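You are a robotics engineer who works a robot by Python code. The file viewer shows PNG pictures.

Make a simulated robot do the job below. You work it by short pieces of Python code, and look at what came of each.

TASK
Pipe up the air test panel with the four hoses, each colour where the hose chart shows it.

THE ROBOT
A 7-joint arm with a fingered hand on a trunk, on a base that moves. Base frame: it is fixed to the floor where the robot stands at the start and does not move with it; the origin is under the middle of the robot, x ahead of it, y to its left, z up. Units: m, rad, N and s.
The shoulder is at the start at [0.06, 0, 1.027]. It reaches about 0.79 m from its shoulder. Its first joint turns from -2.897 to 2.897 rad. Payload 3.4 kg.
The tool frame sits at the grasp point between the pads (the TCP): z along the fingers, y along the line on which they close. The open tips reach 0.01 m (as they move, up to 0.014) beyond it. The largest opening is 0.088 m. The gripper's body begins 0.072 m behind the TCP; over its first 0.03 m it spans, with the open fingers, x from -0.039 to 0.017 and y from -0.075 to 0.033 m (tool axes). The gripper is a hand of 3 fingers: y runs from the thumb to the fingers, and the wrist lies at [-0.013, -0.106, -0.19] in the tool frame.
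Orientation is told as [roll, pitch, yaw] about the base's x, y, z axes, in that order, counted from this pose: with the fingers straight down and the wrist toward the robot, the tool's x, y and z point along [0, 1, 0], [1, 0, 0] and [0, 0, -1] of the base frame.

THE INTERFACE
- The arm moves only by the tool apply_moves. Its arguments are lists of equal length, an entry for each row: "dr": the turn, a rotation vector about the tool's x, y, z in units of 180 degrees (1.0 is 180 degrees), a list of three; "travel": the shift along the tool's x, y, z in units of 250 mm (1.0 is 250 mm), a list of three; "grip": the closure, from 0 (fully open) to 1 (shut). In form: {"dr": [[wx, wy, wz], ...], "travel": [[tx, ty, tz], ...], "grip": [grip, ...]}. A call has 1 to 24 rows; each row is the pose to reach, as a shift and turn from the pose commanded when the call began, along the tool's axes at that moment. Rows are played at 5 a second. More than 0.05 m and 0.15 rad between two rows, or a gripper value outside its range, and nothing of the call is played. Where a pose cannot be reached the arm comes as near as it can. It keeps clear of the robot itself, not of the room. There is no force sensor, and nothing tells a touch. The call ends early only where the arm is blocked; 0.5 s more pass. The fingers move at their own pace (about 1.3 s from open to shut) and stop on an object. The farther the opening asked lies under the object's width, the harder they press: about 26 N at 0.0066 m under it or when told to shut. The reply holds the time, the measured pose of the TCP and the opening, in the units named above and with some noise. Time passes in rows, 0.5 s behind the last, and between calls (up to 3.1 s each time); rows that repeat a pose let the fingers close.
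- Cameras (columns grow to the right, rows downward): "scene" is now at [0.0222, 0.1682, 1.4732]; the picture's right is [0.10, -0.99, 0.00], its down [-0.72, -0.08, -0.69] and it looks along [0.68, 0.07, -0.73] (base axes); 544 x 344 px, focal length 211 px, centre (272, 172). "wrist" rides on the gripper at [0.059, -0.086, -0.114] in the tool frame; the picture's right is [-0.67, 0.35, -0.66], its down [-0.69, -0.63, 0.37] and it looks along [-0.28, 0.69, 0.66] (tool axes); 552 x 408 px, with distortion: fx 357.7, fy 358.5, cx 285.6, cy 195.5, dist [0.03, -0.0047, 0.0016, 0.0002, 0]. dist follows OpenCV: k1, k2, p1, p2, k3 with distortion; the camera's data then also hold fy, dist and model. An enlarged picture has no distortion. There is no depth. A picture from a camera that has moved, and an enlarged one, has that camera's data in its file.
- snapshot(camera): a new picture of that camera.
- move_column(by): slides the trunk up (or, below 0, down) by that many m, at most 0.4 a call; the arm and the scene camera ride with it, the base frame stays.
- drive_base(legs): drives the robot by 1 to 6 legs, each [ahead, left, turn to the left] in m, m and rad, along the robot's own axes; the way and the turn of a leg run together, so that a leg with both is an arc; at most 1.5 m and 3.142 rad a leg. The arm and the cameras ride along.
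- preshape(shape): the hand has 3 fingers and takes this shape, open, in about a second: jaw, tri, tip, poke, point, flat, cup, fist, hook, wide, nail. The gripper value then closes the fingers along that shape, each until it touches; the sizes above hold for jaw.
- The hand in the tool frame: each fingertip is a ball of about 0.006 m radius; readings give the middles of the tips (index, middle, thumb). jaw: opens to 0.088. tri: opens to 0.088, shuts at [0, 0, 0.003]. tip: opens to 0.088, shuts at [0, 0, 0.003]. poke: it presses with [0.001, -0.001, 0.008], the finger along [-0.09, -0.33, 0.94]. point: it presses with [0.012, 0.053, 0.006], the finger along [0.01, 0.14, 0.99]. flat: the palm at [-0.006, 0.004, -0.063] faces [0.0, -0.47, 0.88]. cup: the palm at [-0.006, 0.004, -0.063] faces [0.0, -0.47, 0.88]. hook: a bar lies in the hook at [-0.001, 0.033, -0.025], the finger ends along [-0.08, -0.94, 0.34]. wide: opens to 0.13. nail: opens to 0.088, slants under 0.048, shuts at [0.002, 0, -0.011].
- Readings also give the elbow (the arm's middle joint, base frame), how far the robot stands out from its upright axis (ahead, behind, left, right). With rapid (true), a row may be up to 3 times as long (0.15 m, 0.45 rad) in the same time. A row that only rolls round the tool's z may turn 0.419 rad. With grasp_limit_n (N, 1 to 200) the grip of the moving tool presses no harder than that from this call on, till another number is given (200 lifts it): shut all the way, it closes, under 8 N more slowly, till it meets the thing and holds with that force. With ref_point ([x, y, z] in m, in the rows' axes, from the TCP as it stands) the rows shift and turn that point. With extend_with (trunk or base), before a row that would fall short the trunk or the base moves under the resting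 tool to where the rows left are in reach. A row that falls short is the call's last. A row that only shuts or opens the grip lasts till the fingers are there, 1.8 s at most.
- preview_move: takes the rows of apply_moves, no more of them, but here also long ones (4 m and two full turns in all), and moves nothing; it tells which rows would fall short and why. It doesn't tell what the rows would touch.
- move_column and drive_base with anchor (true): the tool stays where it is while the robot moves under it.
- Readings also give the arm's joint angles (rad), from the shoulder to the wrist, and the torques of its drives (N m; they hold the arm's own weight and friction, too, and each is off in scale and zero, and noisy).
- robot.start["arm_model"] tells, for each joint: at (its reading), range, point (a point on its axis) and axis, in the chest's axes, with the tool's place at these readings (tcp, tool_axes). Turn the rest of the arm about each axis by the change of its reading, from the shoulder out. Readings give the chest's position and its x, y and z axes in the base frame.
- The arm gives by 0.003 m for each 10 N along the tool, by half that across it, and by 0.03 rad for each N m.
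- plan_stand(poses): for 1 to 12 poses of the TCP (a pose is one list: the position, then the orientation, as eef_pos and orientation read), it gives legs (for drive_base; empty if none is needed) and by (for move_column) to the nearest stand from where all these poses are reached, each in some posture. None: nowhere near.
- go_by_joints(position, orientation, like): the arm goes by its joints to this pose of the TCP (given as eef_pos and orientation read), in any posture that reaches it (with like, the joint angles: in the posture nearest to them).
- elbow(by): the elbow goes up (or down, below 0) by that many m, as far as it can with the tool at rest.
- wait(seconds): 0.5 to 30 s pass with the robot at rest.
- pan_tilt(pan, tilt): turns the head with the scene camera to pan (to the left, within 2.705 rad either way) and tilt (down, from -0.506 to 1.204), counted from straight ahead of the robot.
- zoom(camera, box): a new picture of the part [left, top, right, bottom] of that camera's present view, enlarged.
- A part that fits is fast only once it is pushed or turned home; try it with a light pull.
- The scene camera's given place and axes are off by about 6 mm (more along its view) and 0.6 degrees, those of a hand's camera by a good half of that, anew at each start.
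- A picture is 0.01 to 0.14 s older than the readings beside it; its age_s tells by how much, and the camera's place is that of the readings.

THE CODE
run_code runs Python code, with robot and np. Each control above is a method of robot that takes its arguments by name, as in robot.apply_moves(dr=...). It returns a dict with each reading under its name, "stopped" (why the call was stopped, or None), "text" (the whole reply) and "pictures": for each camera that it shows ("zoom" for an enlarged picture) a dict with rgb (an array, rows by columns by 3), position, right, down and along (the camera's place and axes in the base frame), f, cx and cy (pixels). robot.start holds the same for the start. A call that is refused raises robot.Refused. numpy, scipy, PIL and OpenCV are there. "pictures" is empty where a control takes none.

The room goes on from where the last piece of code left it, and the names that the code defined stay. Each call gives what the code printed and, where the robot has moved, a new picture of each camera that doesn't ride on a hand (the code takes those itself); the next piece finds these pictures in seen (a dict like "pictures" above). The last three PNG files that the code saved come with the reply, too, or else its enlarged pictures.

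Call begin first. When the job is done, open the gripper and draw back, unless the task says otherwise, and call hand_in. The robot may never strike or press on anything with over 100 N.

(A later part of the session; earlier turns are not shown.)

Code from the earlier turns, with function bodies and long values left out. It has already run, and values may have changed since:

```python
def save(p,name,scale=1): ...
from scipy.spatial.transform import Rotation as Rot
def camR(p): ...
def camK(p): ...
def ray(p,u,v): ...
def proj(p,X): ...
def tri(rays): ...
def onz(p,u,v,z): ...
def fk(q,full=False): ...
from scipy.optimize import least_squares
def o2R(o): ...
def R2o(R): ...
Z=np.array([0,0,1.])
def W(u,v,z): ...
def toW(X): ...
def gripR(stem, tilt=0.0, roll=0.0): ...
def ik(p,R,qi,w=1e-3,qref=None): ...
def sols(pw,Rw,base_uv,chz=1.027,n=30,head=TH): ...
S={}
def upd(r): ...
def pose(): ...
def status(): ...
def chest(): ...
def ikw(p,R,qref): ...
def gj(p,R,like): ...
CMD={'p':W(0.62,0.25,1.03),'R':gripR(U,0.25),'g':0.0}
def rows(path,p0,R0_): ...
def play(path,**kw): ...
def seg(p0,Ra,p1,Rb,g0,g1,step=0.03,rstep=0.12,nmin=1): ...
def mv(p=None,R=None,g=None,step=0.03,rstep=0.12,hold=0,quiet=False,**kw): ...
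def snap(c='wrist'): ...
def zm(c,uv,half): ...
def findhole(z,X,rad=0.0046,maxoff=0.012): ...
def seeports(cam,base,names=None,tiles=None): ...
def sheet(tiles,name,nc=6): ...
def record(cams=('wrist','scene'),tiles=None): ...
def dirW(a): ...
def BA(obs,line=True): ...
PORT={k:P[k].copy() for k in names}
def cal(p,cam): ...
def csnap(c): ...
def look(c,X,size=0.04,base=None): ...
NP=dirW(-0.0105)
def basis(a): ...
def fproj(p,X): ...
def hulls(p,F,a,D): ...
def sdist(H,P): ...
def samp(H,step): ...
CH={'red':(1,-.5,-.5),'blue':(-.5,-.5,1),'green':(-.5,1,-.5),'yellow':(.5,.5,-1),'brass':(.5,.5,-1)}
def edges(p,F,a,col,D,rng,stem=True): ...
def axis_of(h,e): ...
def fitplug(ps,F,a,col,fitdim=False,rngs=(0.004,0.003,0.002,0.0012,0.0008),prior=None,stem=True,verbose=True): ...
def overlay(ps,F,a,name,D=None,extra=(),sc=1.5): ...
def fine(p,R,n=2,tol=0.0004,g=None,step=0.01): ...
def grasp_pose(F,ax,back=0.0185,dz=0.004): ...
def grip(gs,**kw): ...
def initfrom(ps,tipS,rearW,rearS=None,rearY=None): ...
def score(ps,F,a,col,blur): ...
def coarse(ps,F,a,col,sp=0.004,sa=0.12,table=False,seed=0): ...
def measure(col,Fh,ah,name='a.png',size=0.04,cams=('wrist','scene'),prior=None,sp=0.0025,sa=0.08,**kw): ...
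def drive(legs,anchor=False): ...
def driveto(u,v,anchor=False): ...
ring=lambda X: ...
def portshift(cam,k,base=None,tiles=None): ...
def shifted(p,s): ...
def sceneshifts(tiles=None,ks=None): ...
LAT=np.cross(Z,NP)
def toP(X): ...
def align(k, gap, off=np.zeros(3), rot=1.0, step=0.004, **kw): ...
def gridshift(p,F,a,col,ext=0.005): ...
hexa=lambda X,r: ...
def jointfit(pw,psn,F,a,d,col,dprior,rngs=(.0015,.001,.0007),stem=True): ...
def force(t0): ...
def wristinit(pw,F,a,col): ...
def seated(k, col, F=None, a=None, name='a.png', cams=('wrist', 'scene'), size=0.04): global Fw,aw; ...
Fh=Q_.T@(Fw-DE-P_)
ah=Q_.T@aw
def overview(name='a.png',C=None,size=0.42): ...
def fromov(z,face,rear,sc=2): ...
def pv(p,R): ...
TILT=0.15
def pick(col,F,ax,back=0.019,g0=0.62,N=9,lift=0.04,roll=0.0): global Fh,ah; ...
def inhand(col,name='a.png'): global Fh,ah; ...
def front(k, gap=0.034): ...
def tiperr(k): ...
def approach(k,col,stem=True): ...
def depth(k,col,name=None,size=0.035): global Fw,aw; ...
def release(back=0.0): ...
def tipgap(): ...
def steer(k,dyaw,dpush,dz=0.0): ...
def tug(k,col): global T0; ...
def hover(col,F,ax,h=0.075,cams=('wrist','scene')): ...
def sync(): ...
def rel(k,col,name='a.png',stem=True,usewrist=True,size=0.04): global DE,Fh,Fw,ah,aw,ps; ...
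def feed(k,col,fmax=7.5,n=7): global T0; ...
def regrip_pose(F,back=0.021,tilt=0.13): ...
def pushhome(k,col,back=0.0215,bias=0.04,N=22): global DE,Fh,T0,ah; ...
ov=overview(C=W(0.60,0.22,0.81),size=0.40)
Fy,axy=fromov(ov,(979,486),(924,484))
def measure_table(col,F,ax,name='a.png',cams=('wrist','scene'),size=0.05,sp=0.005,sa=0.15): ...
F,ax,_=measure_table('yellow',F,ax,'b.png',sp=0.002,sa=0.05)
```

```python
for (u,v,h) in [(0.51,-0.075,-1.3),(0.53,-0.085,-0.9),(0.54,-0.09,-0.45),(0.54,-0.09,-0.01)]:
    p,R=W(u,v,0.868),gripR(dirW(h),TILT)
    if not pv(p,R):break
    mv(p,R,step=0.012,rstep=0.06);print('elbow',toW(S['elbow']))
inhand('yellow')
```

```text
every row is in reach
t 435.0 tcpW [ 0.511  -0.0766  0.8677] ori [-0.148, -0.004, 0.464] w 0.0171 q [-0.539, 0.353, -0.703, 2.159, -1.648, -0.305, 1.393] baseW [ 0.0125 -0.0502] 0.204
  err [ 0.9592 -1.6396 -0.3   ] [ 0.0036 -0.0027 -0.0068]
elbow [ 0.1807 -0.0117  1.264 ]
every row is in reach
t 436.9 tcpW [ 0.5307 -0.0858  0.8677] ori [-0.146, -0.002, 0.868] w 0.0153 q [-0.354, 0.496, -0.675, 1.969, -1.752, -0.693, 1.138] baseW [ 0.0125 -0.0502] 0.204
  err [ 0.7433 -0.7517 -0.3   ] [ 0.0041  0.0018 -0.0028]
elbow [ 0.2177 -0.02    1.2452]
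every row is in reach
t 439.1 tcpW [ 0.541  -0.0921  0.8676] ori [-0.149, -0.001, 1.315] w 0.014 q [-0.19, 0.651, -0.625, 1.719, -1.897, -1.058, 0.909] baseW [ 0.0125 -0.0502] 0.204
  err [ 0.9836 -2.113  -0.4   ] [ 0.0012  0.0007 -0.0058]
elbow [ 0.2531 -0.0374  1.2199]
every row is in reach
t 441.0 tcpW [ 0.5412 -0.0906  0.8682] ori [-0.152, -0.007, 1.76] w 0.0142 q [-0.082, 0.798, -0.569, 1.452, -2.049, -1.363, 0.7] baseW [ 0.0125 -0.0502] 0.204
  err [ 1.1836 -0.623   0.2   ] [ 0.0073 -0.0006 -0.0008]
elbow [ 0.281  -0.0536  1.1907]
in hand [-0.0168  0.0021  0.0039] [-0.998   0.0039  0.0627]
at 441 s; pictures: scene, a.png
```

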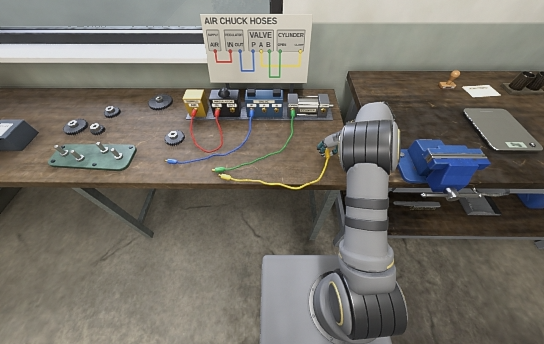

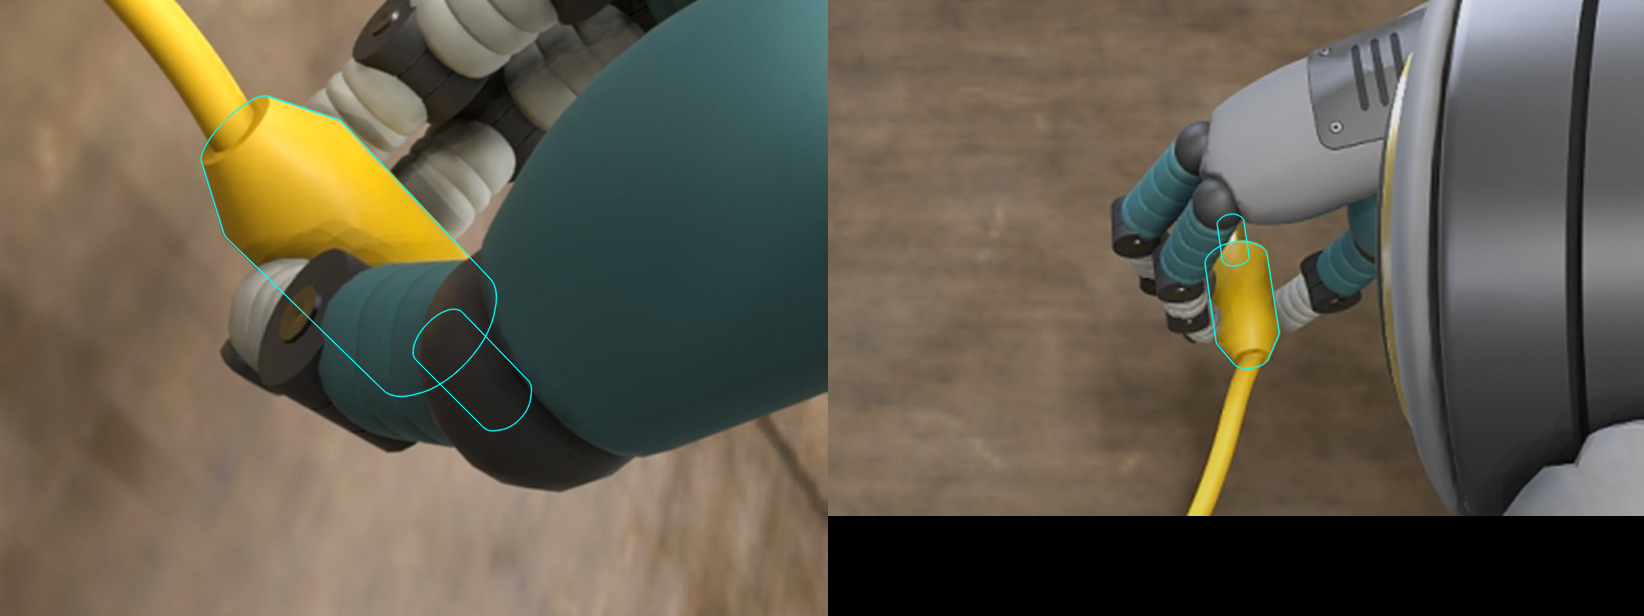

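```python
upd(robot.elbow(by=0.03));sync();status();print(toW(S['elbow']))
driveto(0.135,-0.055);sync()
driveto(0.203,-0.055,anchor=True);sync();print(toW(S['elbow']),S['stands out'])
upd(robot.pan_tilt(pan=-0.35,tilt=0.9))
tiles=[];SS=sceneshifts(tiles,['A','B','CLAMP']);sheet(tiles,'a.png',3)
```

```text
t 441.9 tcpW [ 0.541  -0.0903  0.8679] ori [-0.152, -0.007, 1.76] w 0.016 q [0.044, 0.752, -0.38, 1.452, -2.171, -1.29, 0.745] baseW [ 0.0125 -0.0502] 0.204
[ 0.2759 -0.0751  1.1985]
t 443.4 tcpW [ 0.6627 -0.0969  0.8668] ori [-0.152, -0.007, 1.76] w 0.0138 q [0.044, 0.752, -0.382, 1.452, -2.169, -1.29, 0.745] baseW [ 0.1356 -0.0605] 0.202
t 445.4 tcpW [ 0.6632 -0.0957  0.8686] ori [-0.152, -0.007, 1.76] w 0.0145 q [0.03, 0.552, -0.419, 1.791, -2.197, -1.222, 0.602] baseW [ 0.2044 -0.0496] 0.205
[ 0.4253 -0.0702  1.2345] [0.502, 0.279, 0.279, 0.281]
A [-0.4141  0.8975 -0.2896]
B [-0.4185  0.5672 -0.3824]
CLAMP [-0.379   0.6512 -0.5635]
at 447 s; pictures: scene, a.png
```

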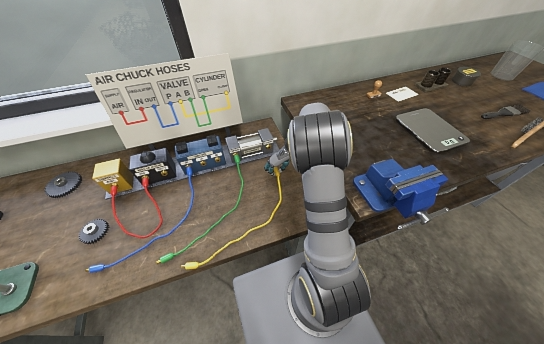

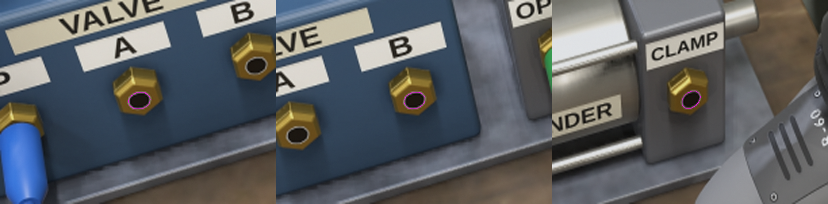

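```python
ROLL=0.25
def rolled(v):return Rot.from_rotvec(-ROLL*NP).apply(v)
def front(k,gap=0.034):
    R=gripR(NP,0.1,ROLL);a=R@ah;R=Rot.from_rotvec(np.cross(a,NP)).as_matrix()@R
    return PORT[k]-gap*NP-R@(Fh+0.014*ah),R
def regrip_pose(F,back=0.021,tilt=0.13):
    R=gripR(NP,tilt,ROLL);return F-back*NP+rolled(-0.0003*Z-0.002*LAT),R
def steer(k,dyaw,dpush,dz=0.0):
    C=PORT[k]+0.002*NP;dR=Rot.from_rotvec(dyaw*rolled(Z)).as_matrix()
    mv(C+dR@(CMD['p']-C)+dpush*NP+dz*Z,dR@CMD['R'],step=0.0015,rstep=0.03,hold=1,quiet=True)
print(toP(rolled(Z)),toP(-gripR(NP,0,ROLL)[:,2]))
inhand('yellow','b.png')
p,R=front('CLAMP')
if pv(p,R):
    mv(p,R,step=0.01,rstep=0.05,hold=2);print(toW(S['elbow']))
    DE=np.zeros(3);rel('CLAMP','yellow')
```

```text
[-0.      0.2474  0.9689] [0.     0.2474 0.9689]
in hand [-0.0176  0.0021  0.0043] [-0.9987  0.0062  0.0505]
every row is in reach
t 448.8 tcpW [ 0.7349 -0.1143  0.854 ] ori [-0.058, 0.253, 1.752] w 0.0147 q [-0.073, 0.815, -0.482, 1.353, -2.349, -1.23, 0.934] baseW [ 0.2042 -0.0497] 0.205
  err [-0.4744 -0.2592  0.287 ] [-0.0018 -0.0061 -0.0005]
[ 0.4762 -0.0537  1.1891]
 n [(74, 0), (0, 0)] med 0.028 port seen armerr [-0.08  1.67  0.1 ] hand [-0.0184  0.0026  0.004 ] [-0.9964  0.03    0.0795]
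 TIP mm (in,left,up) [-33.78   2.14   0.28] face [-47.77   1.92   0.68] axis [ 0.999  0.015 -0.028]
at 449 s; pictures: scene, b.png, a.png
```

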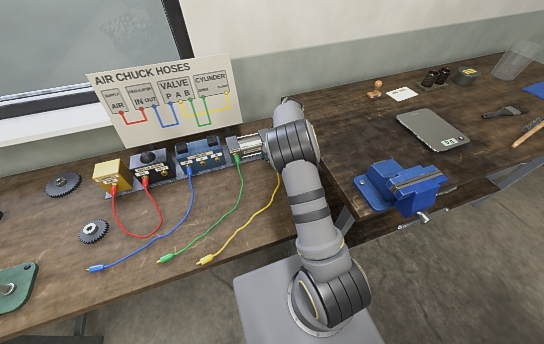

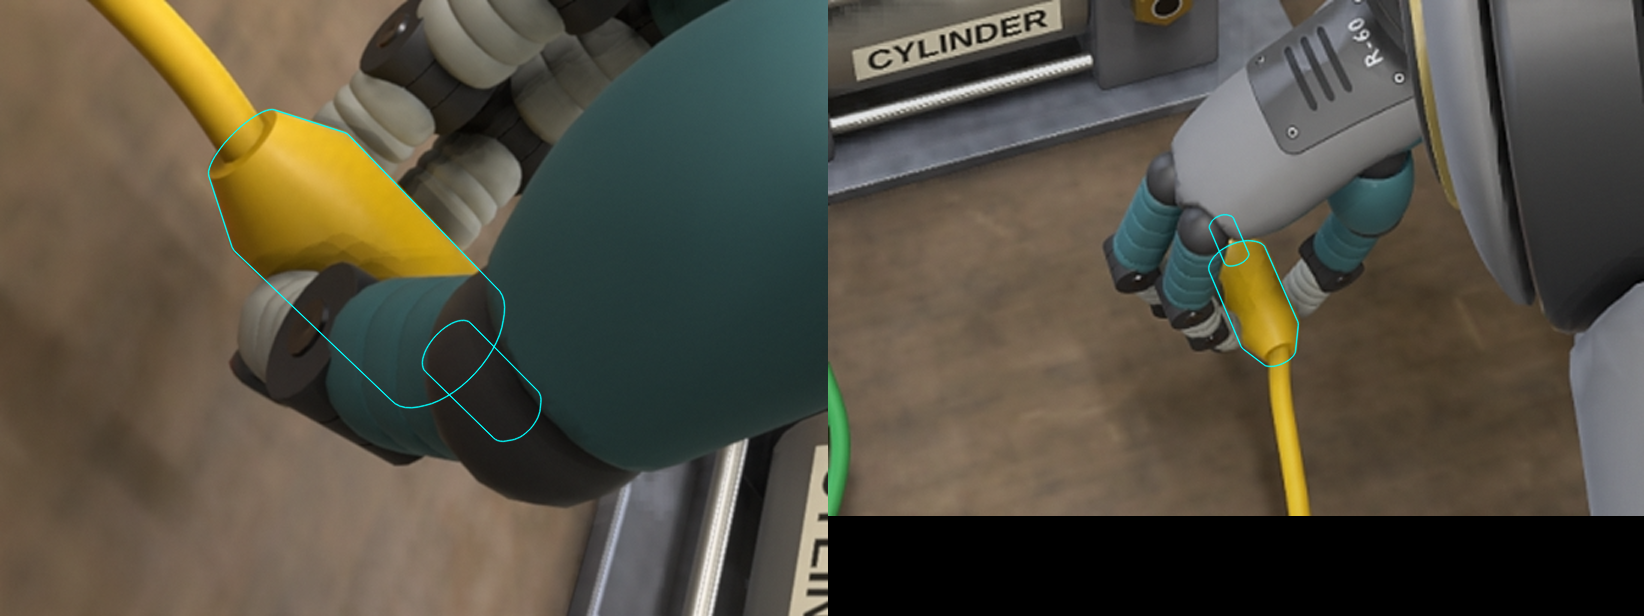

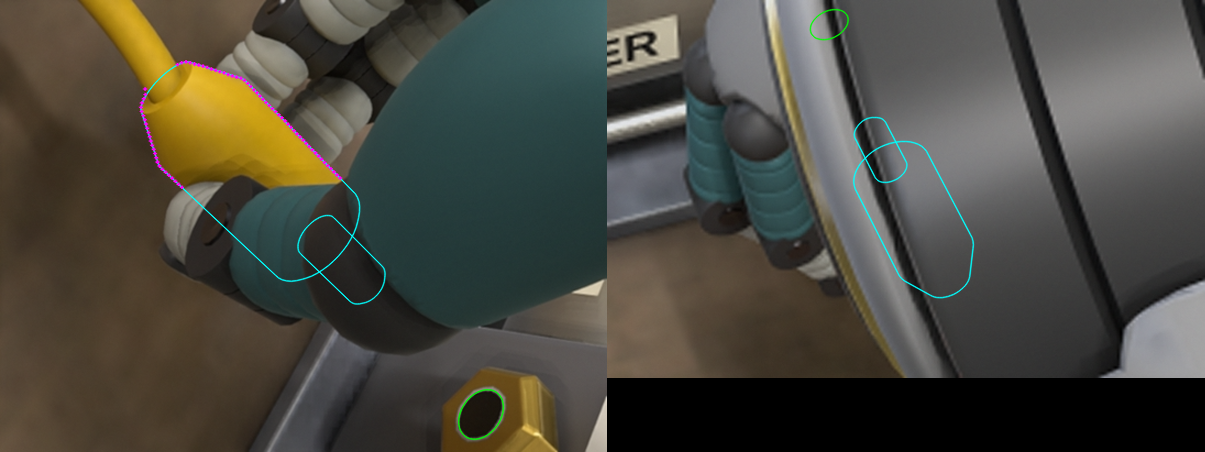

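```python
cam=csnap('scene')['position'];c,Rc=chest()
def family(p,R,q,j3s):
    out=[]
    for j3 in j3s:
        def f(x):
            qq=np.r_[x[:2],j3,x[2:]];P,Q=fk(qq);return np.r_[(Rc@P+c-p)*5,Rot.from_matrix(Rc@Q@R.T).as_rotvec()]
        s=least_squares(f,np.r_[q[:2],q[3:]]);q=np.r_[s.x[:2],j3,s.x[2:]]
        el=Rc@fk(q,True)[2][3]+c;d=(p+0.02*NP-cam);d/=np.linalg.norm(d)
        print(q.round(2),'elbow',toW(el).round(3),'los',np.linalg.norm(np.cross(el-cam,d)).round(3),round(s.cost,6));out.append(q)
    return out
q=np.array(S['joint angles'])
fam=family(*pose(),q,[-0.48,-0.3,-0.15,0,0.1])
print()
_=family(PORT['CLAMP']-0.015*NP,gripR(dirW(0.1),0.13,ROLL),q,[-0.48,-0.3,-0.15,0,0.1])
```

```text
[-0.08  0.8  -0.48  1.37 -2.35 -1.22  0.93] elbow [ 0.473 -0.052  1.188] los 0.042 0.0
[ 0.04  0.77 -0.3   1.37 -2.48 -1.17  0.99] elbow [ 0.468 -0.071  1.194] los 0.062 0.0
[ 0.14  0.75 -0.15  1.37 -2.59 -1.14  1.05] elbow [ 0.464 -0.086  1.196] los 0.078 0.0
[ 0.24  0.75  0.    1.37 -2.7  -1.11  1.11] elbow [ 0.461 -0.101  1.197] los 0.093 0.0
[ 0.31  0.75  0.1   1.37 -2.77 -1.09  1.15] elbow [ 0.458 -0.112  1.197] los 0.103 0.0

[-0.03  0.99 -0.48  1.05 -2.3  -1.32  0.87] elbow [ 0.499 -0.062  1.146] los 0.048 0.0
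[ 0.06  0.96 -0.3   1.05 -2.45 -1.27  0.92] elbow [ 0.496 -0.078  1.152] los 0.064 0.0
[ 0.14  0.94 -0.15  1.05 -2.58 -1.24  0.97] elbow [ 0.492 -0.091  1.154] los 0.077 0.0
[ 0.22  0.94  0.    1.05 -2.7  -1.21  1.02] elbow [ 0.489 -0.104  1.155] los 0.091 0.0
[ 0.28  0.94  0.1   1.05 -2.79 -1.2   1.06] elbow [ 0.487 -0.113  1.155] los 0.1 0.0
at 449 s; pictures: none, as the robot has not moved
```

```python
mv(CMD['p']-0.075*NP+0.005*Z,step=0.012,quiet=True)
upd(robot.elbow(by=0.03));sync();status();print(toW(S['elbow']))
upd(robot.pan_tilt(pan=0.15,tilt=0.9))
tiles=[];SS=sceneshifts(tiles,['A','B','CLAMP']);sheet(tiles,'b.png',3)
if 'CLAMP' in SS:
    p,R=front('CLAMP');mv(p,R,step=0.01,rstep=0.05,hold=2);print(toW(S['elbow']))
    DE=np.zeros(3);rel('CLAMP','yellow')
```

```text
t 451.7 tcpW [ 0.6615 -0.1134  0.858 ] ori [-0.052, 0.251, 1.753] w 0.0147 q [0.049, 0.522, -0.288, 1.761, -2.515, -1.051, 0.895] baseW [ 0.2042 -0.0497] 0.205
[ 0.4224 -0.0684  1.2415]
A [-0.2213  0.4665 -0.1882]
B [-0.2482  0.1316 -0.2397]
CLAMP [-0.0705  0.1841 -0.1374]
t 455.1 tcpW [ 0.7347 -0.1142  0.8519] ori [-0.089, 0.251, 1.735] w 0.0147 q [0.056, 0.747, -0.279, 1.41, -2.477, -1.127, 0.972] baseW [ 0.2042 -0.0497] 0.205
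  err [ 0.2261  0.0044 -0.9896] [-0.0005 -0.0018  0.0061]
[ 0.4624 -0.0728  1.1951]
 n [(74, 0), (107, 28)] med 0.081 port seen armerr [-1.26  1.24  0.41] hand [-0.0172  0.0012  0.0027] [-0.9965  0.0042  0.0837]
 TIP mm (in,left,up) [-36.41   0.07   1.  ] face [-50.41   0.35   0.95] axis [ 1.    -0.02   0.004]
at 455 s; pictures: scene, b.png, a.png
```

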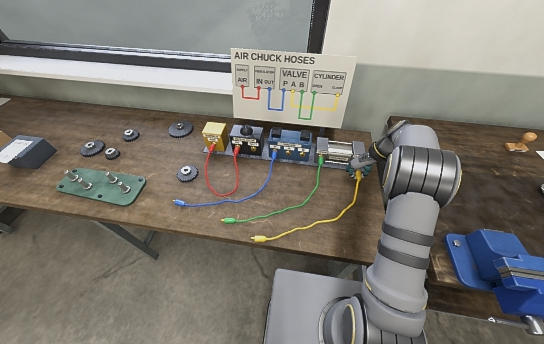

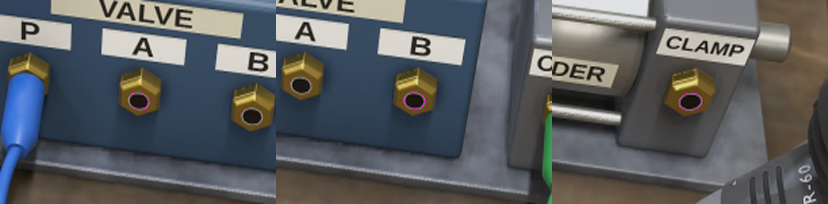

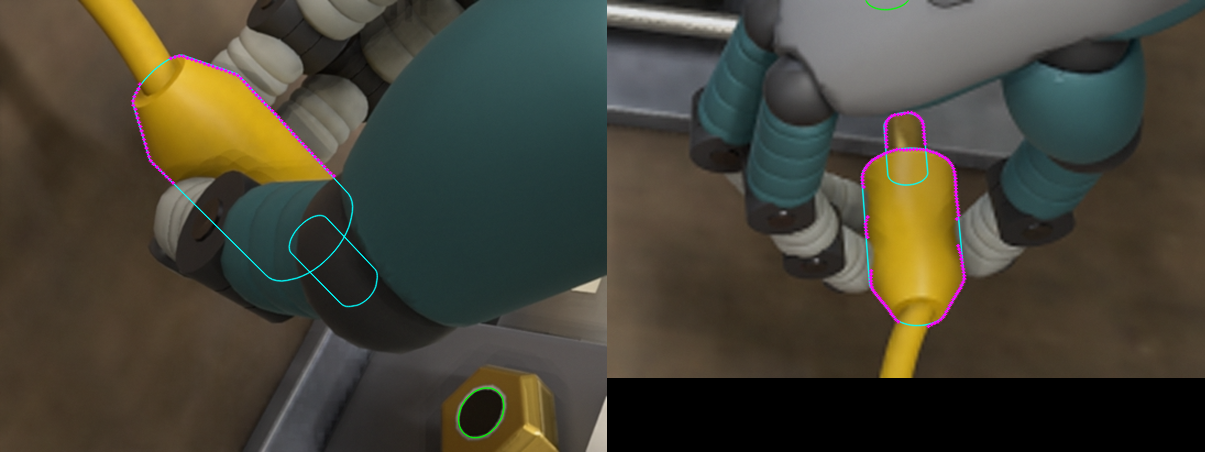

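```python
CH['yellow']=(.25,.25,-.5)
approach('CLAMP','yellow')
```

```text
n [(74, 0), (105, 28)] med 0.068 port seen armerr [-1.68  1.49 -0.03] hand [-0.018   0.0009  0.0023] [-0.9975  0.0152  0.0687]
 TIP mm (in,left,up) [-26.73  -0.51   0.26] face [-40.73  -0.52   0.08] axis [1.    0.001 0.013]
 n [(74, 0), (106, 20)] med 0.065 no port armerr [-0.71  0.44  0.18] hand [-0.0177  0.0021  0.0025] [-0.9969  0.0165  0.0767]
 TIP mm (in,left,up) [-9.1   0.58  1.05] face [-23.1    0.55   1.1 ] axis [ 1.     0.002 -0.003]
 n [(74, 0), (107, 20)] med 0.059 no port armerr [-0.11  0.52  0.25] hand [-0.018   0.0023  0.0032] [-0.9978  0.0163  0.065 ]
 TIP mm (in,left,up) [-1.11 -0.12 -0.88] face [-15.11  -0.18  -1.  ] axis [1.    0.005 0.008]
t 458.6 tcpW [ 0.768  -0.1155  0.851 ] ori [-0.078, 0.254, 1.746] w 0.0142 q [0.068, 0.894, -0.283, 1.161, -2.477, -1.22, 1.04] baseW [ 0.2042 -0.0497] 0.205
at 459 s; pictures: scene, c.png, b.png, a.png
```

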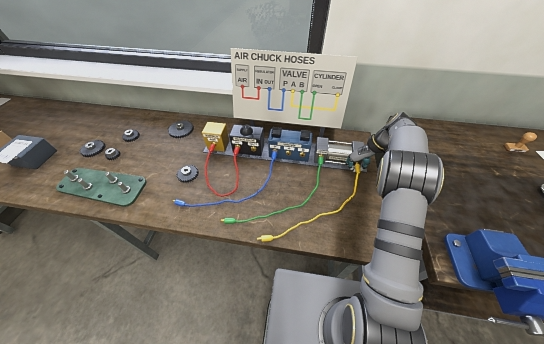

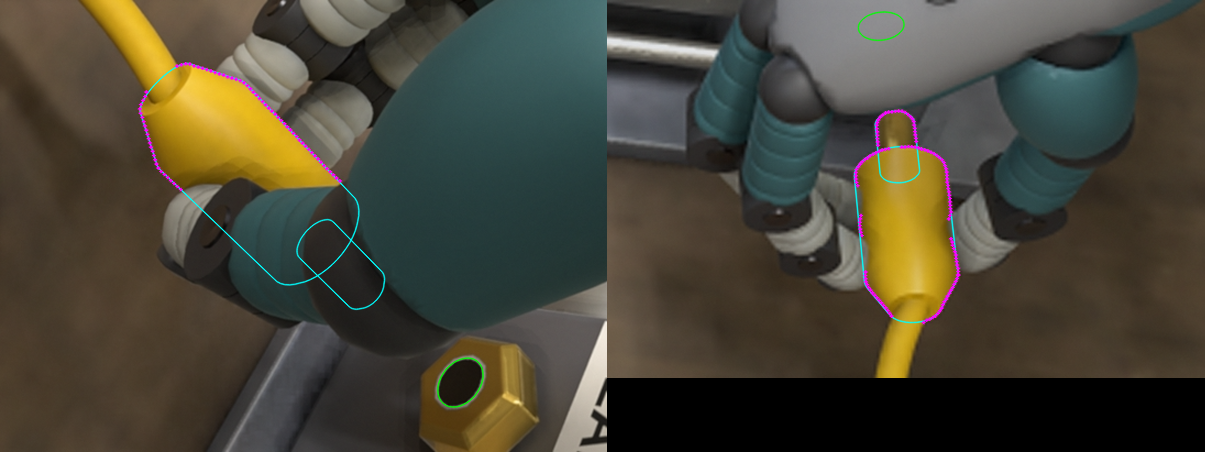

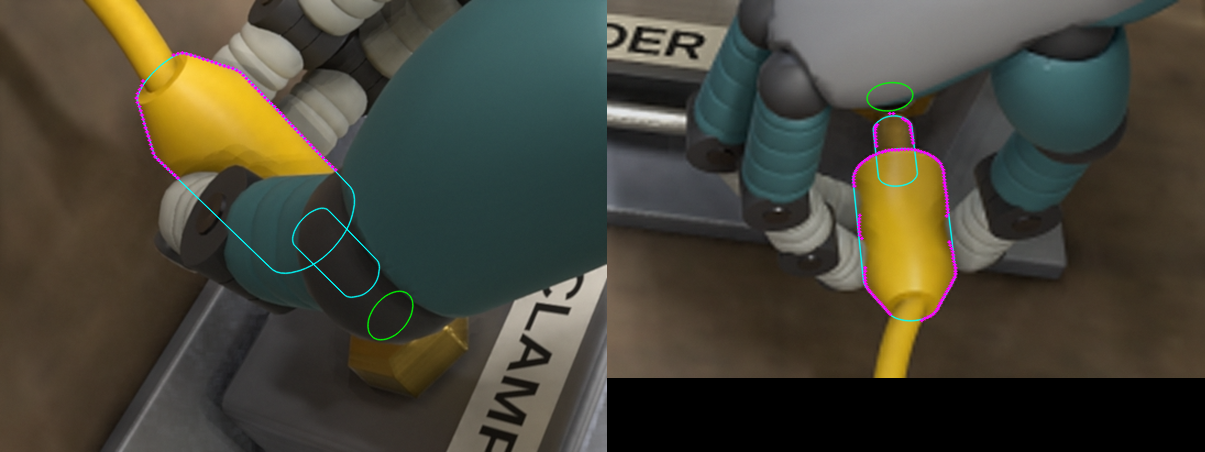

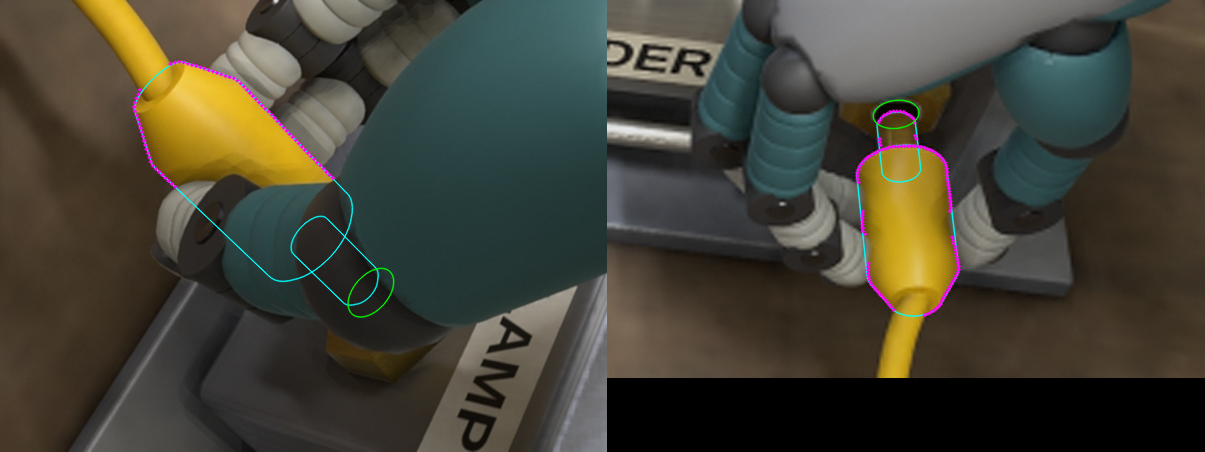

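```python
g=feed('CLAMP','yellow')
if g>-0.009:
    release(0.001);g=depth('CLAMP','yellow')
    if g>-0.0095:pushhome('CLAMP','yellow')
```

```text
force [-0.1  0.1 -0.1]
  DEPTH face [-13.47  -0.05   0.14] axis [ 1.    -0.001 -0.01 ] 107
tcp [ 0.7738 -0.1157  0.8519] force [ 1.5  0.3 -0.1]
  DEPTH face [-11.39  -0.07  -0.05] axis [1.    0.001 0.004] 107
tcp [ 0.7755 -0.1157  0.8515] force [ 4.1 -0.2  0.6]
  DEPTH face [-10.2    0.04   0.01] axis [ 1.    -0.006 -0.001] 107
tcp [ 0.7779 -0.1146  0.8507] force [3.5 0.4 0.6]
  DEPTH face [-8.55 -0.02 -0.14] axis [1.    0.    0.013] 105
tcp [ 0.7787 -0.1151  0.8508] force [6.4 0.3 0.5]
  DEPTH face [-6.83 -0.07 -0.15] axis [1.    0.004 0.017] 107
w 0.026 [[0.0051, 0.0183, 0.0027], [-0.0104, 0.0187, 0.0028], [-0.0004, -0.0191, 0.0027]]
  DEPTH face [-6.6   0.05 -0.15] axis [ 1.    -0.012  0.017] 129
t 467.6 tcpW [ 0.773  -0.1156  0.8507] ori [-0.126, 0.25, 1.763] w 0.0262 q [0.094, 0.878, -0.236, 1.183, -2.491, -1.175, 0.995] baseW [ 0.2042 -0.0497] 0.205
  err [-0.0886 -0.2235  0.5912] [-0.0007  0.0038  0.0017]
w 0.0168 [[0.0052, 0.0129, 0.0027], [-0.0092, 0.0139, 0.0031], [-0.0002, -0.0107, 0.0019]]
  DEPTH face [-6.59  0.54 -0.13] axis [ 0.999 -0.049  0.015] 108
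w 0.0146 [[0.0055, 0.0115, 0.0025], [-0.0085, 0.0132, 0.0017], [0.0017, -0.0105, 0.0019]]
gap 0.022850000000000002 [0.5 0.4 0.7]
  DEPTH face [-6.44  0.41  0.04] axis [ 0.999 -0.043 -0.005] 102
room 0.0258 gap 0.0227 yawed 0.07 force [7.1 0.3 1.3] [0.0018, -0.0099, 0.0021]  DEPTH face [-5.99 -0.34  0.06] axis [ 1.     0.023 -0.007] 98
room 0.0245 gap 0.0226 yawed 0.05 force [11.5 -0.2  1.8] [0.0026, -0.0098, 0.0026]  DEPTH face [-5.37 -0.09 -0.01] axis [1.    0.003 0.002] 100
room 0.0221 gap 0.0231 yawed 0.05 force [14.3 -0.6  2.1] [0.003, -0.0102, 0.0008]  DEPTH face [-4.44  0.24 -0.02] axis [ 1.    -0.029  0.003] 99
room 0.0181 gap 0.0224 yawed 0.07 force [13.  -1.1  2.2] [0.0029, -0.0095, 0.003]  DEPTH face [-0.24 -0.    0.01] axis [ 1.    -0.015 -0.004] 99
room 0.0164 gap 0.0224 yawed 0.09 force [16.8 -1.   0.6] [0.0051, -0.0088, 0.0014]  DEPTH face [-0.15  0.01  0.01] axis [ 1.    -0.012 -0.003] 98
room 0.0160 gap 0.0227 yawed 0.10 force [19.6 -1.   0.7] [0.0069, -0.0089, 0.0011]  DEPTH face [-0.17  0.03  0.01] axis [ 1.    -0.014 -0.006] 100
room 0.0123 gap 0.0222 yawed 0.11 force [22.2 -1.6  1.1] [0.009, -0.0083, 0.0006]  DEPTH face [-0.18  0.02  0.02] axis [ 1.    -0.015 -0.01 ] 105
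home
w 0.0252 [[0.0046, 0.0187, 0.0043], [-0.0099, 0.019, 0.0024], [0.0014, -0.0198, 0.0013]]
  DEPTH face [-0.2  -0.02  0.02] axis [ 1.    -0.012 -0.011] 128
at 481 s; pictures: scene, c.png, a.png, b.png
```

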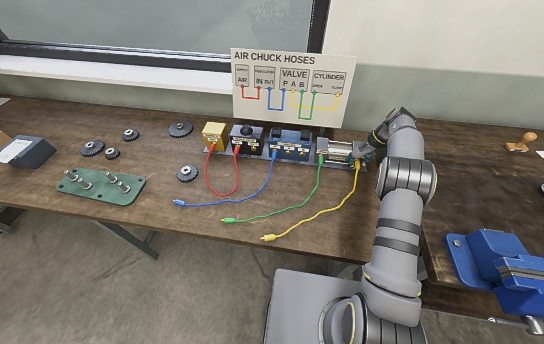

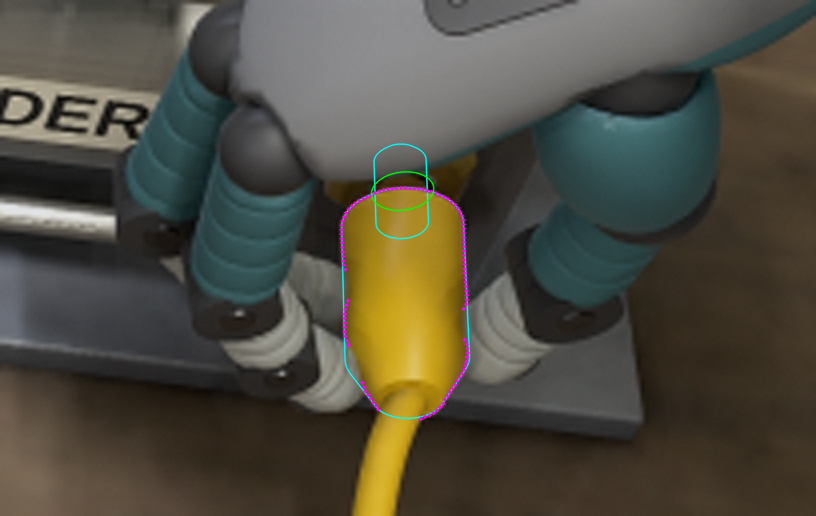

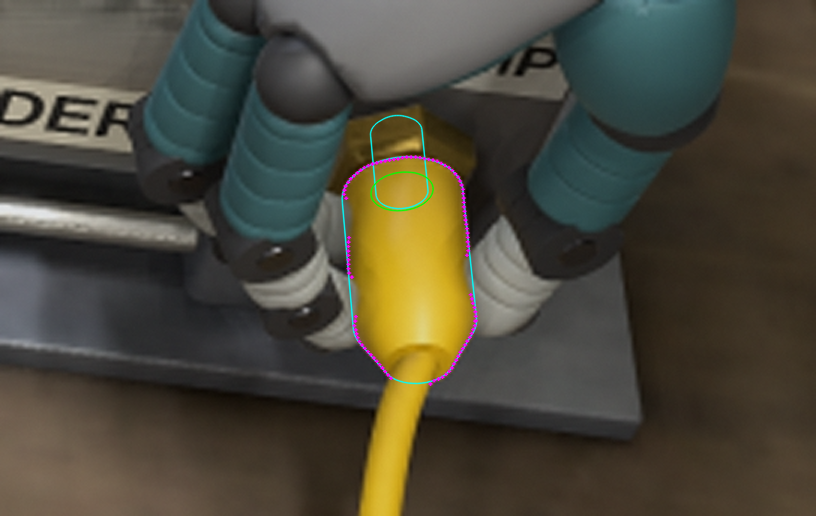

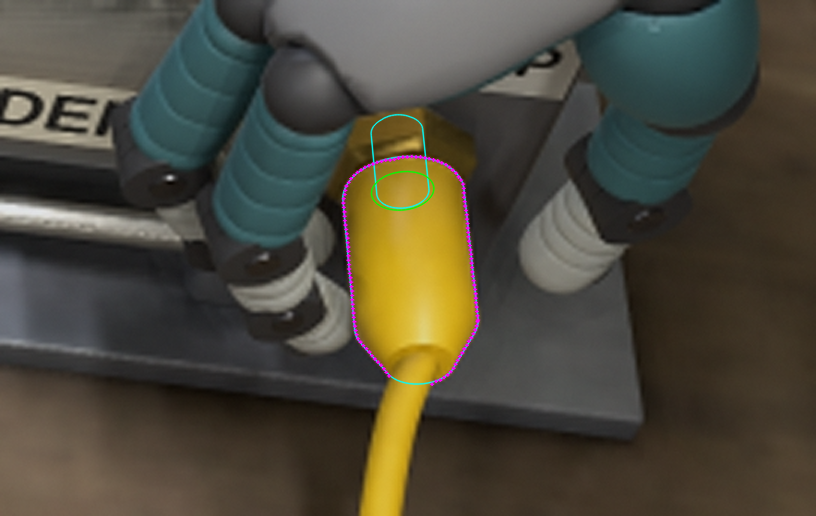

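```python
tug('CLAMP','yellow');sync();ROLL=0.0
mv(W(0.64,-0.06,1.02),gripR(NP,0.13),step=0.03,quiet=True)
upd(robot.pan_tilt(pan=0.0,tilt=0.95))
ov=overview(C=W(0.60,0.20,0.81),size=0.42)
```

```text
t 482.3 tcpW [ 0.7842 -0.1165  0.8509] ori [-0.13, 0.252, 1.761] w 0.0253 q [0.091, 0.929, -0.255, 1.096, -2.477, -1.208, 1.012] baseW [ 0.2042 -0.0497] 0.205
  err [ 0.9525 -1.0487  0.7912] [-0.002  -0.0004  0.0007]
w 0.0174 [[0.0056, 0.0126, 0.0027], [-0.0091, 0.0136, 0.0028], [0.0007, -0.0123, 0.0022]]
pull [-4.  -0.3  0.3]
pull [-5.9 -0.4 -1.6]
  DEPTH face [-0.22 -0.02  0.03] axis [ 1.    -0.013 -0.013] 128
w 0.0293 [[0.0047, 0.0206, 0.0035], [-0.0093, 0.0206, 0.0025], [-0.0009, -0.0212, 0.0015]]
  DEPTH face [-0.03  0.02  0.01] axis [ 1.    -0.009 -0.008] 101
t 490.5 tcpW [ 0.7163 -0.1172  0.9516] ori [-0.132, 0.251, 1.763] w 0.0293 q [0.024, 0.522, -0.332, 1.44, -2.538, -1.281, 1.007] baseW [ 0.2042 -0.0497] 0.205
  err [-2.0608 -1.0815  2.3823] [-0.0009 -0.0008  0.0033]
at 493 s; pictures: scene, b.png, a.png
```

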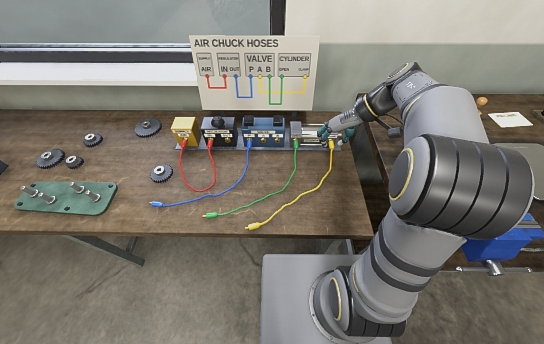

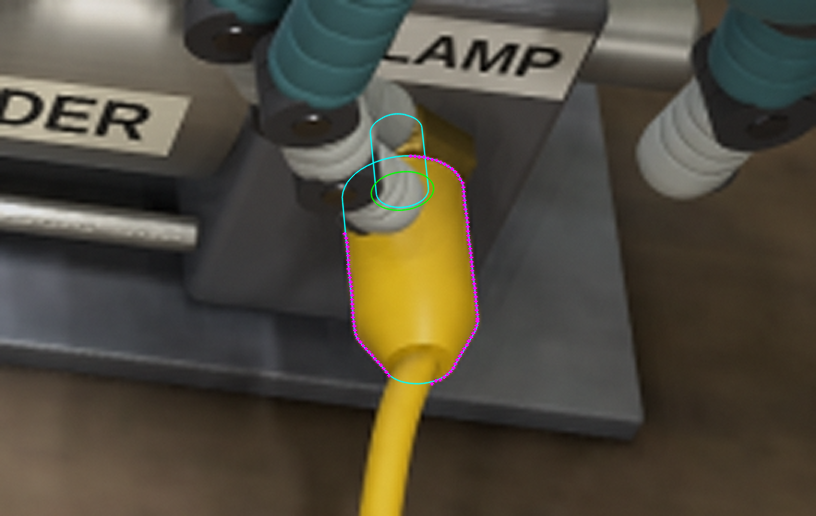

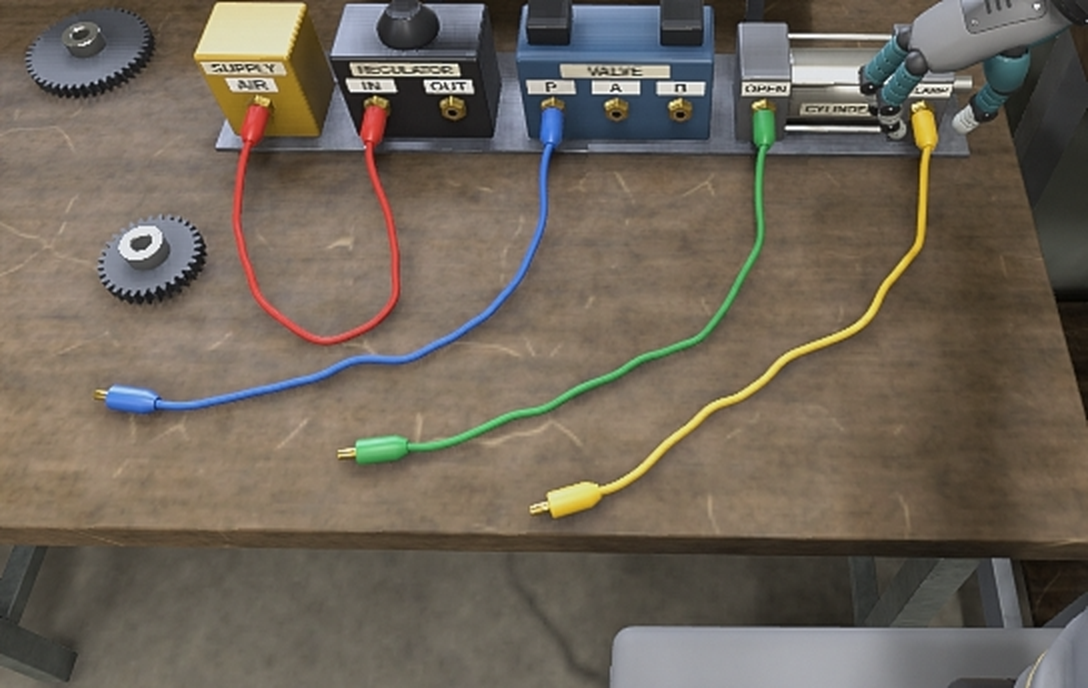

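```python
Fb,axb=fromov(ov,(108,397),(158,403));Fg,axg=fromov(ov,(356,451),(408,446));Fy,axy=fromov(ov,(549,505),(600,491))
for nm,F_,a_,bs in [('green',Fg,axg,[(0.1,0.0),(0.05,0.0),(0.15,-0.03)]),('blue',Fb,axb,[(0.1,0.2),(0.15,0.15)]),('yellow',Fy,axy,[(0.05,-0.05),(0.0,0.0),(0.05,-0.15)])]:
    gp,gR=grasp_pose(F_,a_,0.018,0.0016)
    for b in bs:
        for h in(0,0.07):
            s=[x for x in sols(gp+h*Z,gR,b,n=14) if x[1][5]>0 and x[1][1]>0]
            print(nm,b,h,[(round(m,2),q.round(2),el.round(2)) for m,q,el in s[:1]])
```

```text
F [0.5542 0.5232 0.809 ] head 1.4474296538475038 len 0.03932171573870915
F [0.5116 0.3294 0.809 ] head 1.6784271335006669 len 0.037147062355561596
F [0.4719 0.1874 0.809 ] head 1.855865791782112 len 0.036573073041272476
green (0.1, 0.0) 0 [(np.float64(0.34), array([-0.34,  1.26,  0.62,  0.79, -0.13,  1.67, -2.56]), array([0.4 , 0.1 , 1.08]))]
green (0.1, 0.0) 0.07 [(np.float64(0.22), array([-0.35,  1.14,  0.62,  0.78, -0.07,  1.79, -2.52]), array([0.39, 0.1 , 1.11]))]
green (0.05, 0.0) 0 []
green (0.05, 0.0) 0.07 []
green (0.15, -0.03) 0 [(np.float64(0.49), array([-0.36,  1.16,  0.65,  1.03, -0.1 ,  1.51, -2.47]), array([0.44, 0.08, 1.11]))]
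green (0.15, -0.03) 0.07 [(np.float64(0.38), array([-0.36,  1.03,  0.65,  1.02, -0.02,  1.63, -2.44]), array([0.42, 0.07, 1.14]))]
blue (0.1, 0.2) 0 [(np.float64(0.32), array([-0.32,  1.36,  0.65,  0.59, -0.11,  1.69, -2.44]), array([0.4 , 0.3 , 1.05]))]
blue (0.1, 0.2) 0.07 [(np.float64(0.2), array([-0.32,  1.24,  0.65,  0.57, -0.07,  1.81, -2.38]), array([0.4 , 0.3 , 1.08]))]
blue (0.15, 0.15) 0 [(np.float64(0.49), array([-0.36,  1.26,  0.67,  0.82, -0.07,  1.52, -2.33]), array([0.44, 0.26, 1.08]))]
blue (0.15, 0.15) 0.07 [(np.float64(0.37), array([-0.37,  1.14,  0.66,  0.81, -0.01,  1.63, -2.28]), array([0.43, 0.26, 1.11]))]
yellow (0.05, -0.05) 0 [(np.float64(0.29), array([-0.02,  1.25,  0.9 ,  1.06, -0.49,  1.71, -2.69]), array([ 0.36, -0.02,  1.09]))]
yellow (0.05, -0.05) 0.07 [(np.float64(0.18), array([-0.02,  1.11,  0.92,  1.05, -0.39,  1.83, -2.67]), array([ 0.35, -0.02,  1.12]))]
yellow (0.0, 0.0) 0 [(np.float64(0.12), array([-0.04,  1.32,  0.81,  0.78, -0.5 ,  1.86, -2.88]), array([0.32, 0.03, 1.07]))]
yellow (0.0, 0.0) 0.07 [(np.float64(0.04), array([-0.14,  1.12,  0.51,  0.76, -0.21,  1.94, -2.96]), array([0.3 , 0.05, 1.11]))]
yellow (0.05, -0.15) 0 []
yellow (0.05, -0.15) 0.07 []
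at 493 s; pictures: none, as the robot has not moved
```

```python
driveto(0.15,-0.03);sync()
mv(W(0.52,0.10,1.05),step=0.03)
gj(W(0.50,0.20,1.03),gripR(dirW(0.7),TILT),[0.1,0.5,0.6,1.5,0.3,1.4,-2.2]);sync()
mv(W(0.51,0.28,0.93),gripR(dirW(1.4),TILT),step=0.03)
F,ax=hover('green',Fg,axg);print(toW(S['elbow']))
```

```text
t 494.3 tcpW [ 0.587  -0.0388  1.018 ] ori [-0.134, 0.002, 1.758] w 0.0295 q [0.016, 0.178, -0.314, 1.744, -2.424, -1.395, 1.018] baseW [ 0.1497 -0.033 ] 0.202
t 496.3 tcpW [0.5208 0.1009 1.0497] ori [-0.134, 0.002, 1.758] w 0.0295 q [-0.192, -0.164, -0.096, 2.012, -2.471, -1.176, 1.407] baseW [ 0.1498 -0.033 ] 0.204
  err [ 0.8353  0.938  -0.3   ] [0. 0. 0.]
ik [ 0.16  0.16  0.6   1.75  0.58  1.35 -2.04] 0.0
t 499.9 tcpW [0.5001 0.2    1.03  ] ori [-0.151, 0.005, 2.474] w 0.0295 q [0.091, 0.152, 0.517, 1.751, 0.597, 1.36, -2.059] baseW [ 0.1498 -0.033 ] 0.202
t 502.3 tcpW [0.5093 0.2812 0.9298] ori [-0.155, -0.008, -3.117] w 0.0295 q [-0.19, 0.773, 0.648, 1.297, 0.162, 1.496, -2.3] baseW [ 0.1498 -0.0329] 0.204
  err [-0.6779  1.219  -0.2   ] [ 0.0048  0.0081 -0.0046]
every row is in reach
t 503.4 tcpW [0.5138 0.3119 0.8861] ori [-0.148, -0.006, -2.837] w 0.0361 q [-0.38, 1.031, 0.625, 0.984, -0.002, 1.655, -2.442] baseW [ 0.1498 -0.033 ] 0.202
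  err [0.1908 1.0255 0.6   ] [-0.0037  0.0051 -0.003 ]
fit F [0.5103 0.327  0.809 ] head 1.707 elev -0.000 n [(142, 36)] med res 0.038
fit F [0.5103 0.3276 0.809 ] head 1.708 elev -0.000 n [(137, 43)] med res 0.069
[0.4216 0.0741 1.1368]
at 503 s; pictures: scene, a.png
```

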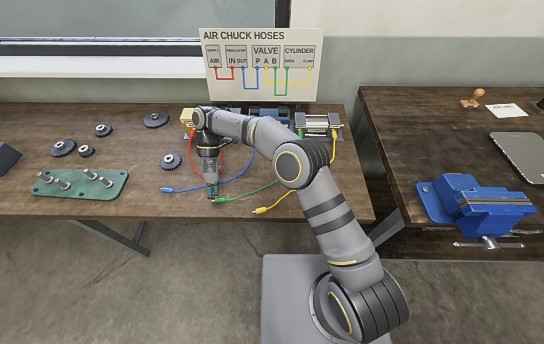

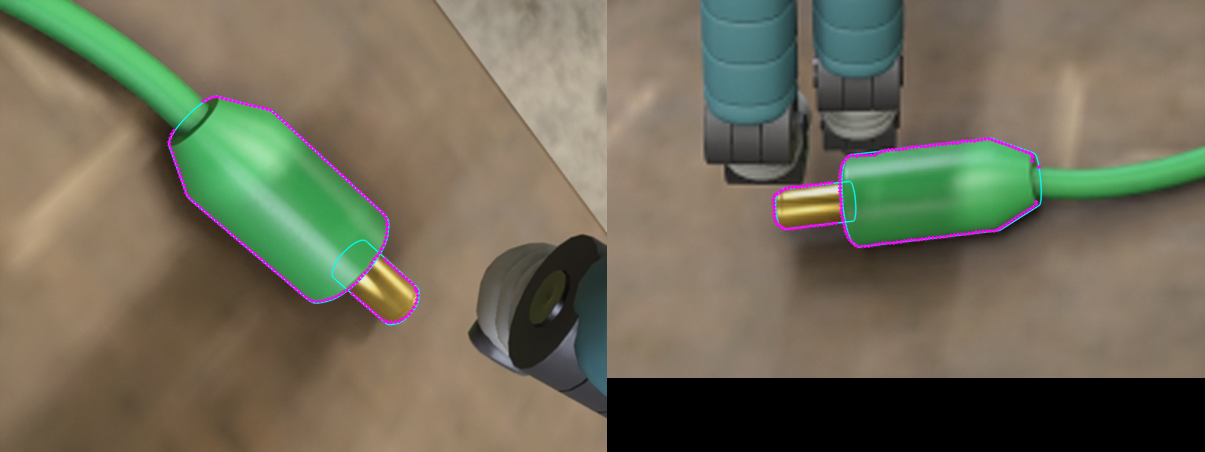

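```python
pick('green',F,ax,back=0.018,lift=0.055);sync()
mv(W(0.61,0.27,0.875),gripR(dirW(1.1),TILT),step=0.012,rstep=0.07,quiet=True)
mv(W(0.68,0.19,0.875),gripR(dirW(0.5),TILT),step=0.012,rstep=0.07,quiet=True)
mv(W(0.69,0.15,0.87),gripR(dirW(0.2),TILT),step=0.012,rstep=0.07)
driveto(0.19,-0.05);sync()
mv(W(0.72,0.05,0.865),gripR(NP,TILT),step=0.012,rstep=0.07)
tiles=[];SS=sceneshifts(tiles,['OUT','A','B']);sheet(tiles,'b.png',3)
```

```text
t 505.7 tcpW [0.5135 0.3078 0.8278] ori [-0.152, 0.002, -2.809] w 0.0338 q [-0.382, 1.119, 0.6, 1.023, -0.045, 1.548, -2.51] baseW [ 0.1498 -0.033 ] 0.202
  err [-0.287  -1.7012  1.2026] [ 0.0025 -0.0012 -0.0038]
t 507.7 tcpW [0.5141 0.3095 0.8104] ori [-0.15, 0.001, -2.809] w 0.0343 q [-0.394, 1.164, 0.592, 0.991, -0.056, 1.538, -2.52] baseW [ 0.1498 -0.033 ] 0.204
  err [ 0.3646  0.0033 -0.1974] [ 0.0003 -0.0009 -0.0038]
w 0.0182 [[0.0052, 0.0132, 0.0024], [-0.0095, 0.014, 0.003], [0.0002, -0.0107, 0.0008]]
t 512.0 tcpW [0.5135 0.31   0.8645] ori [-0.15, 0.003, -2.809] w 0.0173 q [-0.382, 1.065, 0.621, 0.997, -0.031, 1.623, -2.478] baseW [ 0.1498 -0.033 ] 0.202
  err [-1.8971  0.641   0.2052] [-0.0017  0.0029 -0.0057]
[[0.004, 0.0126, 0.0033], [-0.0091, 0.014, 0.0027], [0.0003, -0.0106, 0.0016]]
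in hand [-0.018   0.0021  0.0045] [-0.9967  0.0055  0.0804]
t 518.8 tcpW [0.6907 0.1497 0.8699] ori [-0.148, -0.002, 1.974] w 0.0149 q [0.143, 0.843, 0.456, 1.314, 0.391, 0.972, -1.88] baseW [ 0.1498 -0.0329] 0.204
  err [ 0.7013 -0.3379 -0.1   ] [0.0011 0.0026 0.0032]
t 520.0 tcpW [0.732  0.1326 0.8694] ori [-0.145, -0.002, 1.976] w 0.016 q [0.143, 0.843, 0.456, 1.311, 0.389, 0.974, -1.88] baseW [ 0.1862 -0.0491] 0.198
t 522.0 tcpW [0.7209 0.051  0.8651] ori [-0.152, -0.003, 1.763] w 0.0143 q [0.361, 0.703, 0.459, 1.569, 0.489, 0.848, -1.948] baseW [ 0.1862 -0.0491] 0.198
  err [0.9013 0.9955 0.1   ] [ 0.0033 -0.0014  0.0027]
OUT [-0.253   0.2451 -0.1752]
A [-0.2525  0.571  -0.2117]
B [-0.2637  0.2607 -0.2649]
at 522 s; pictures: scene, a.png, b.png
```

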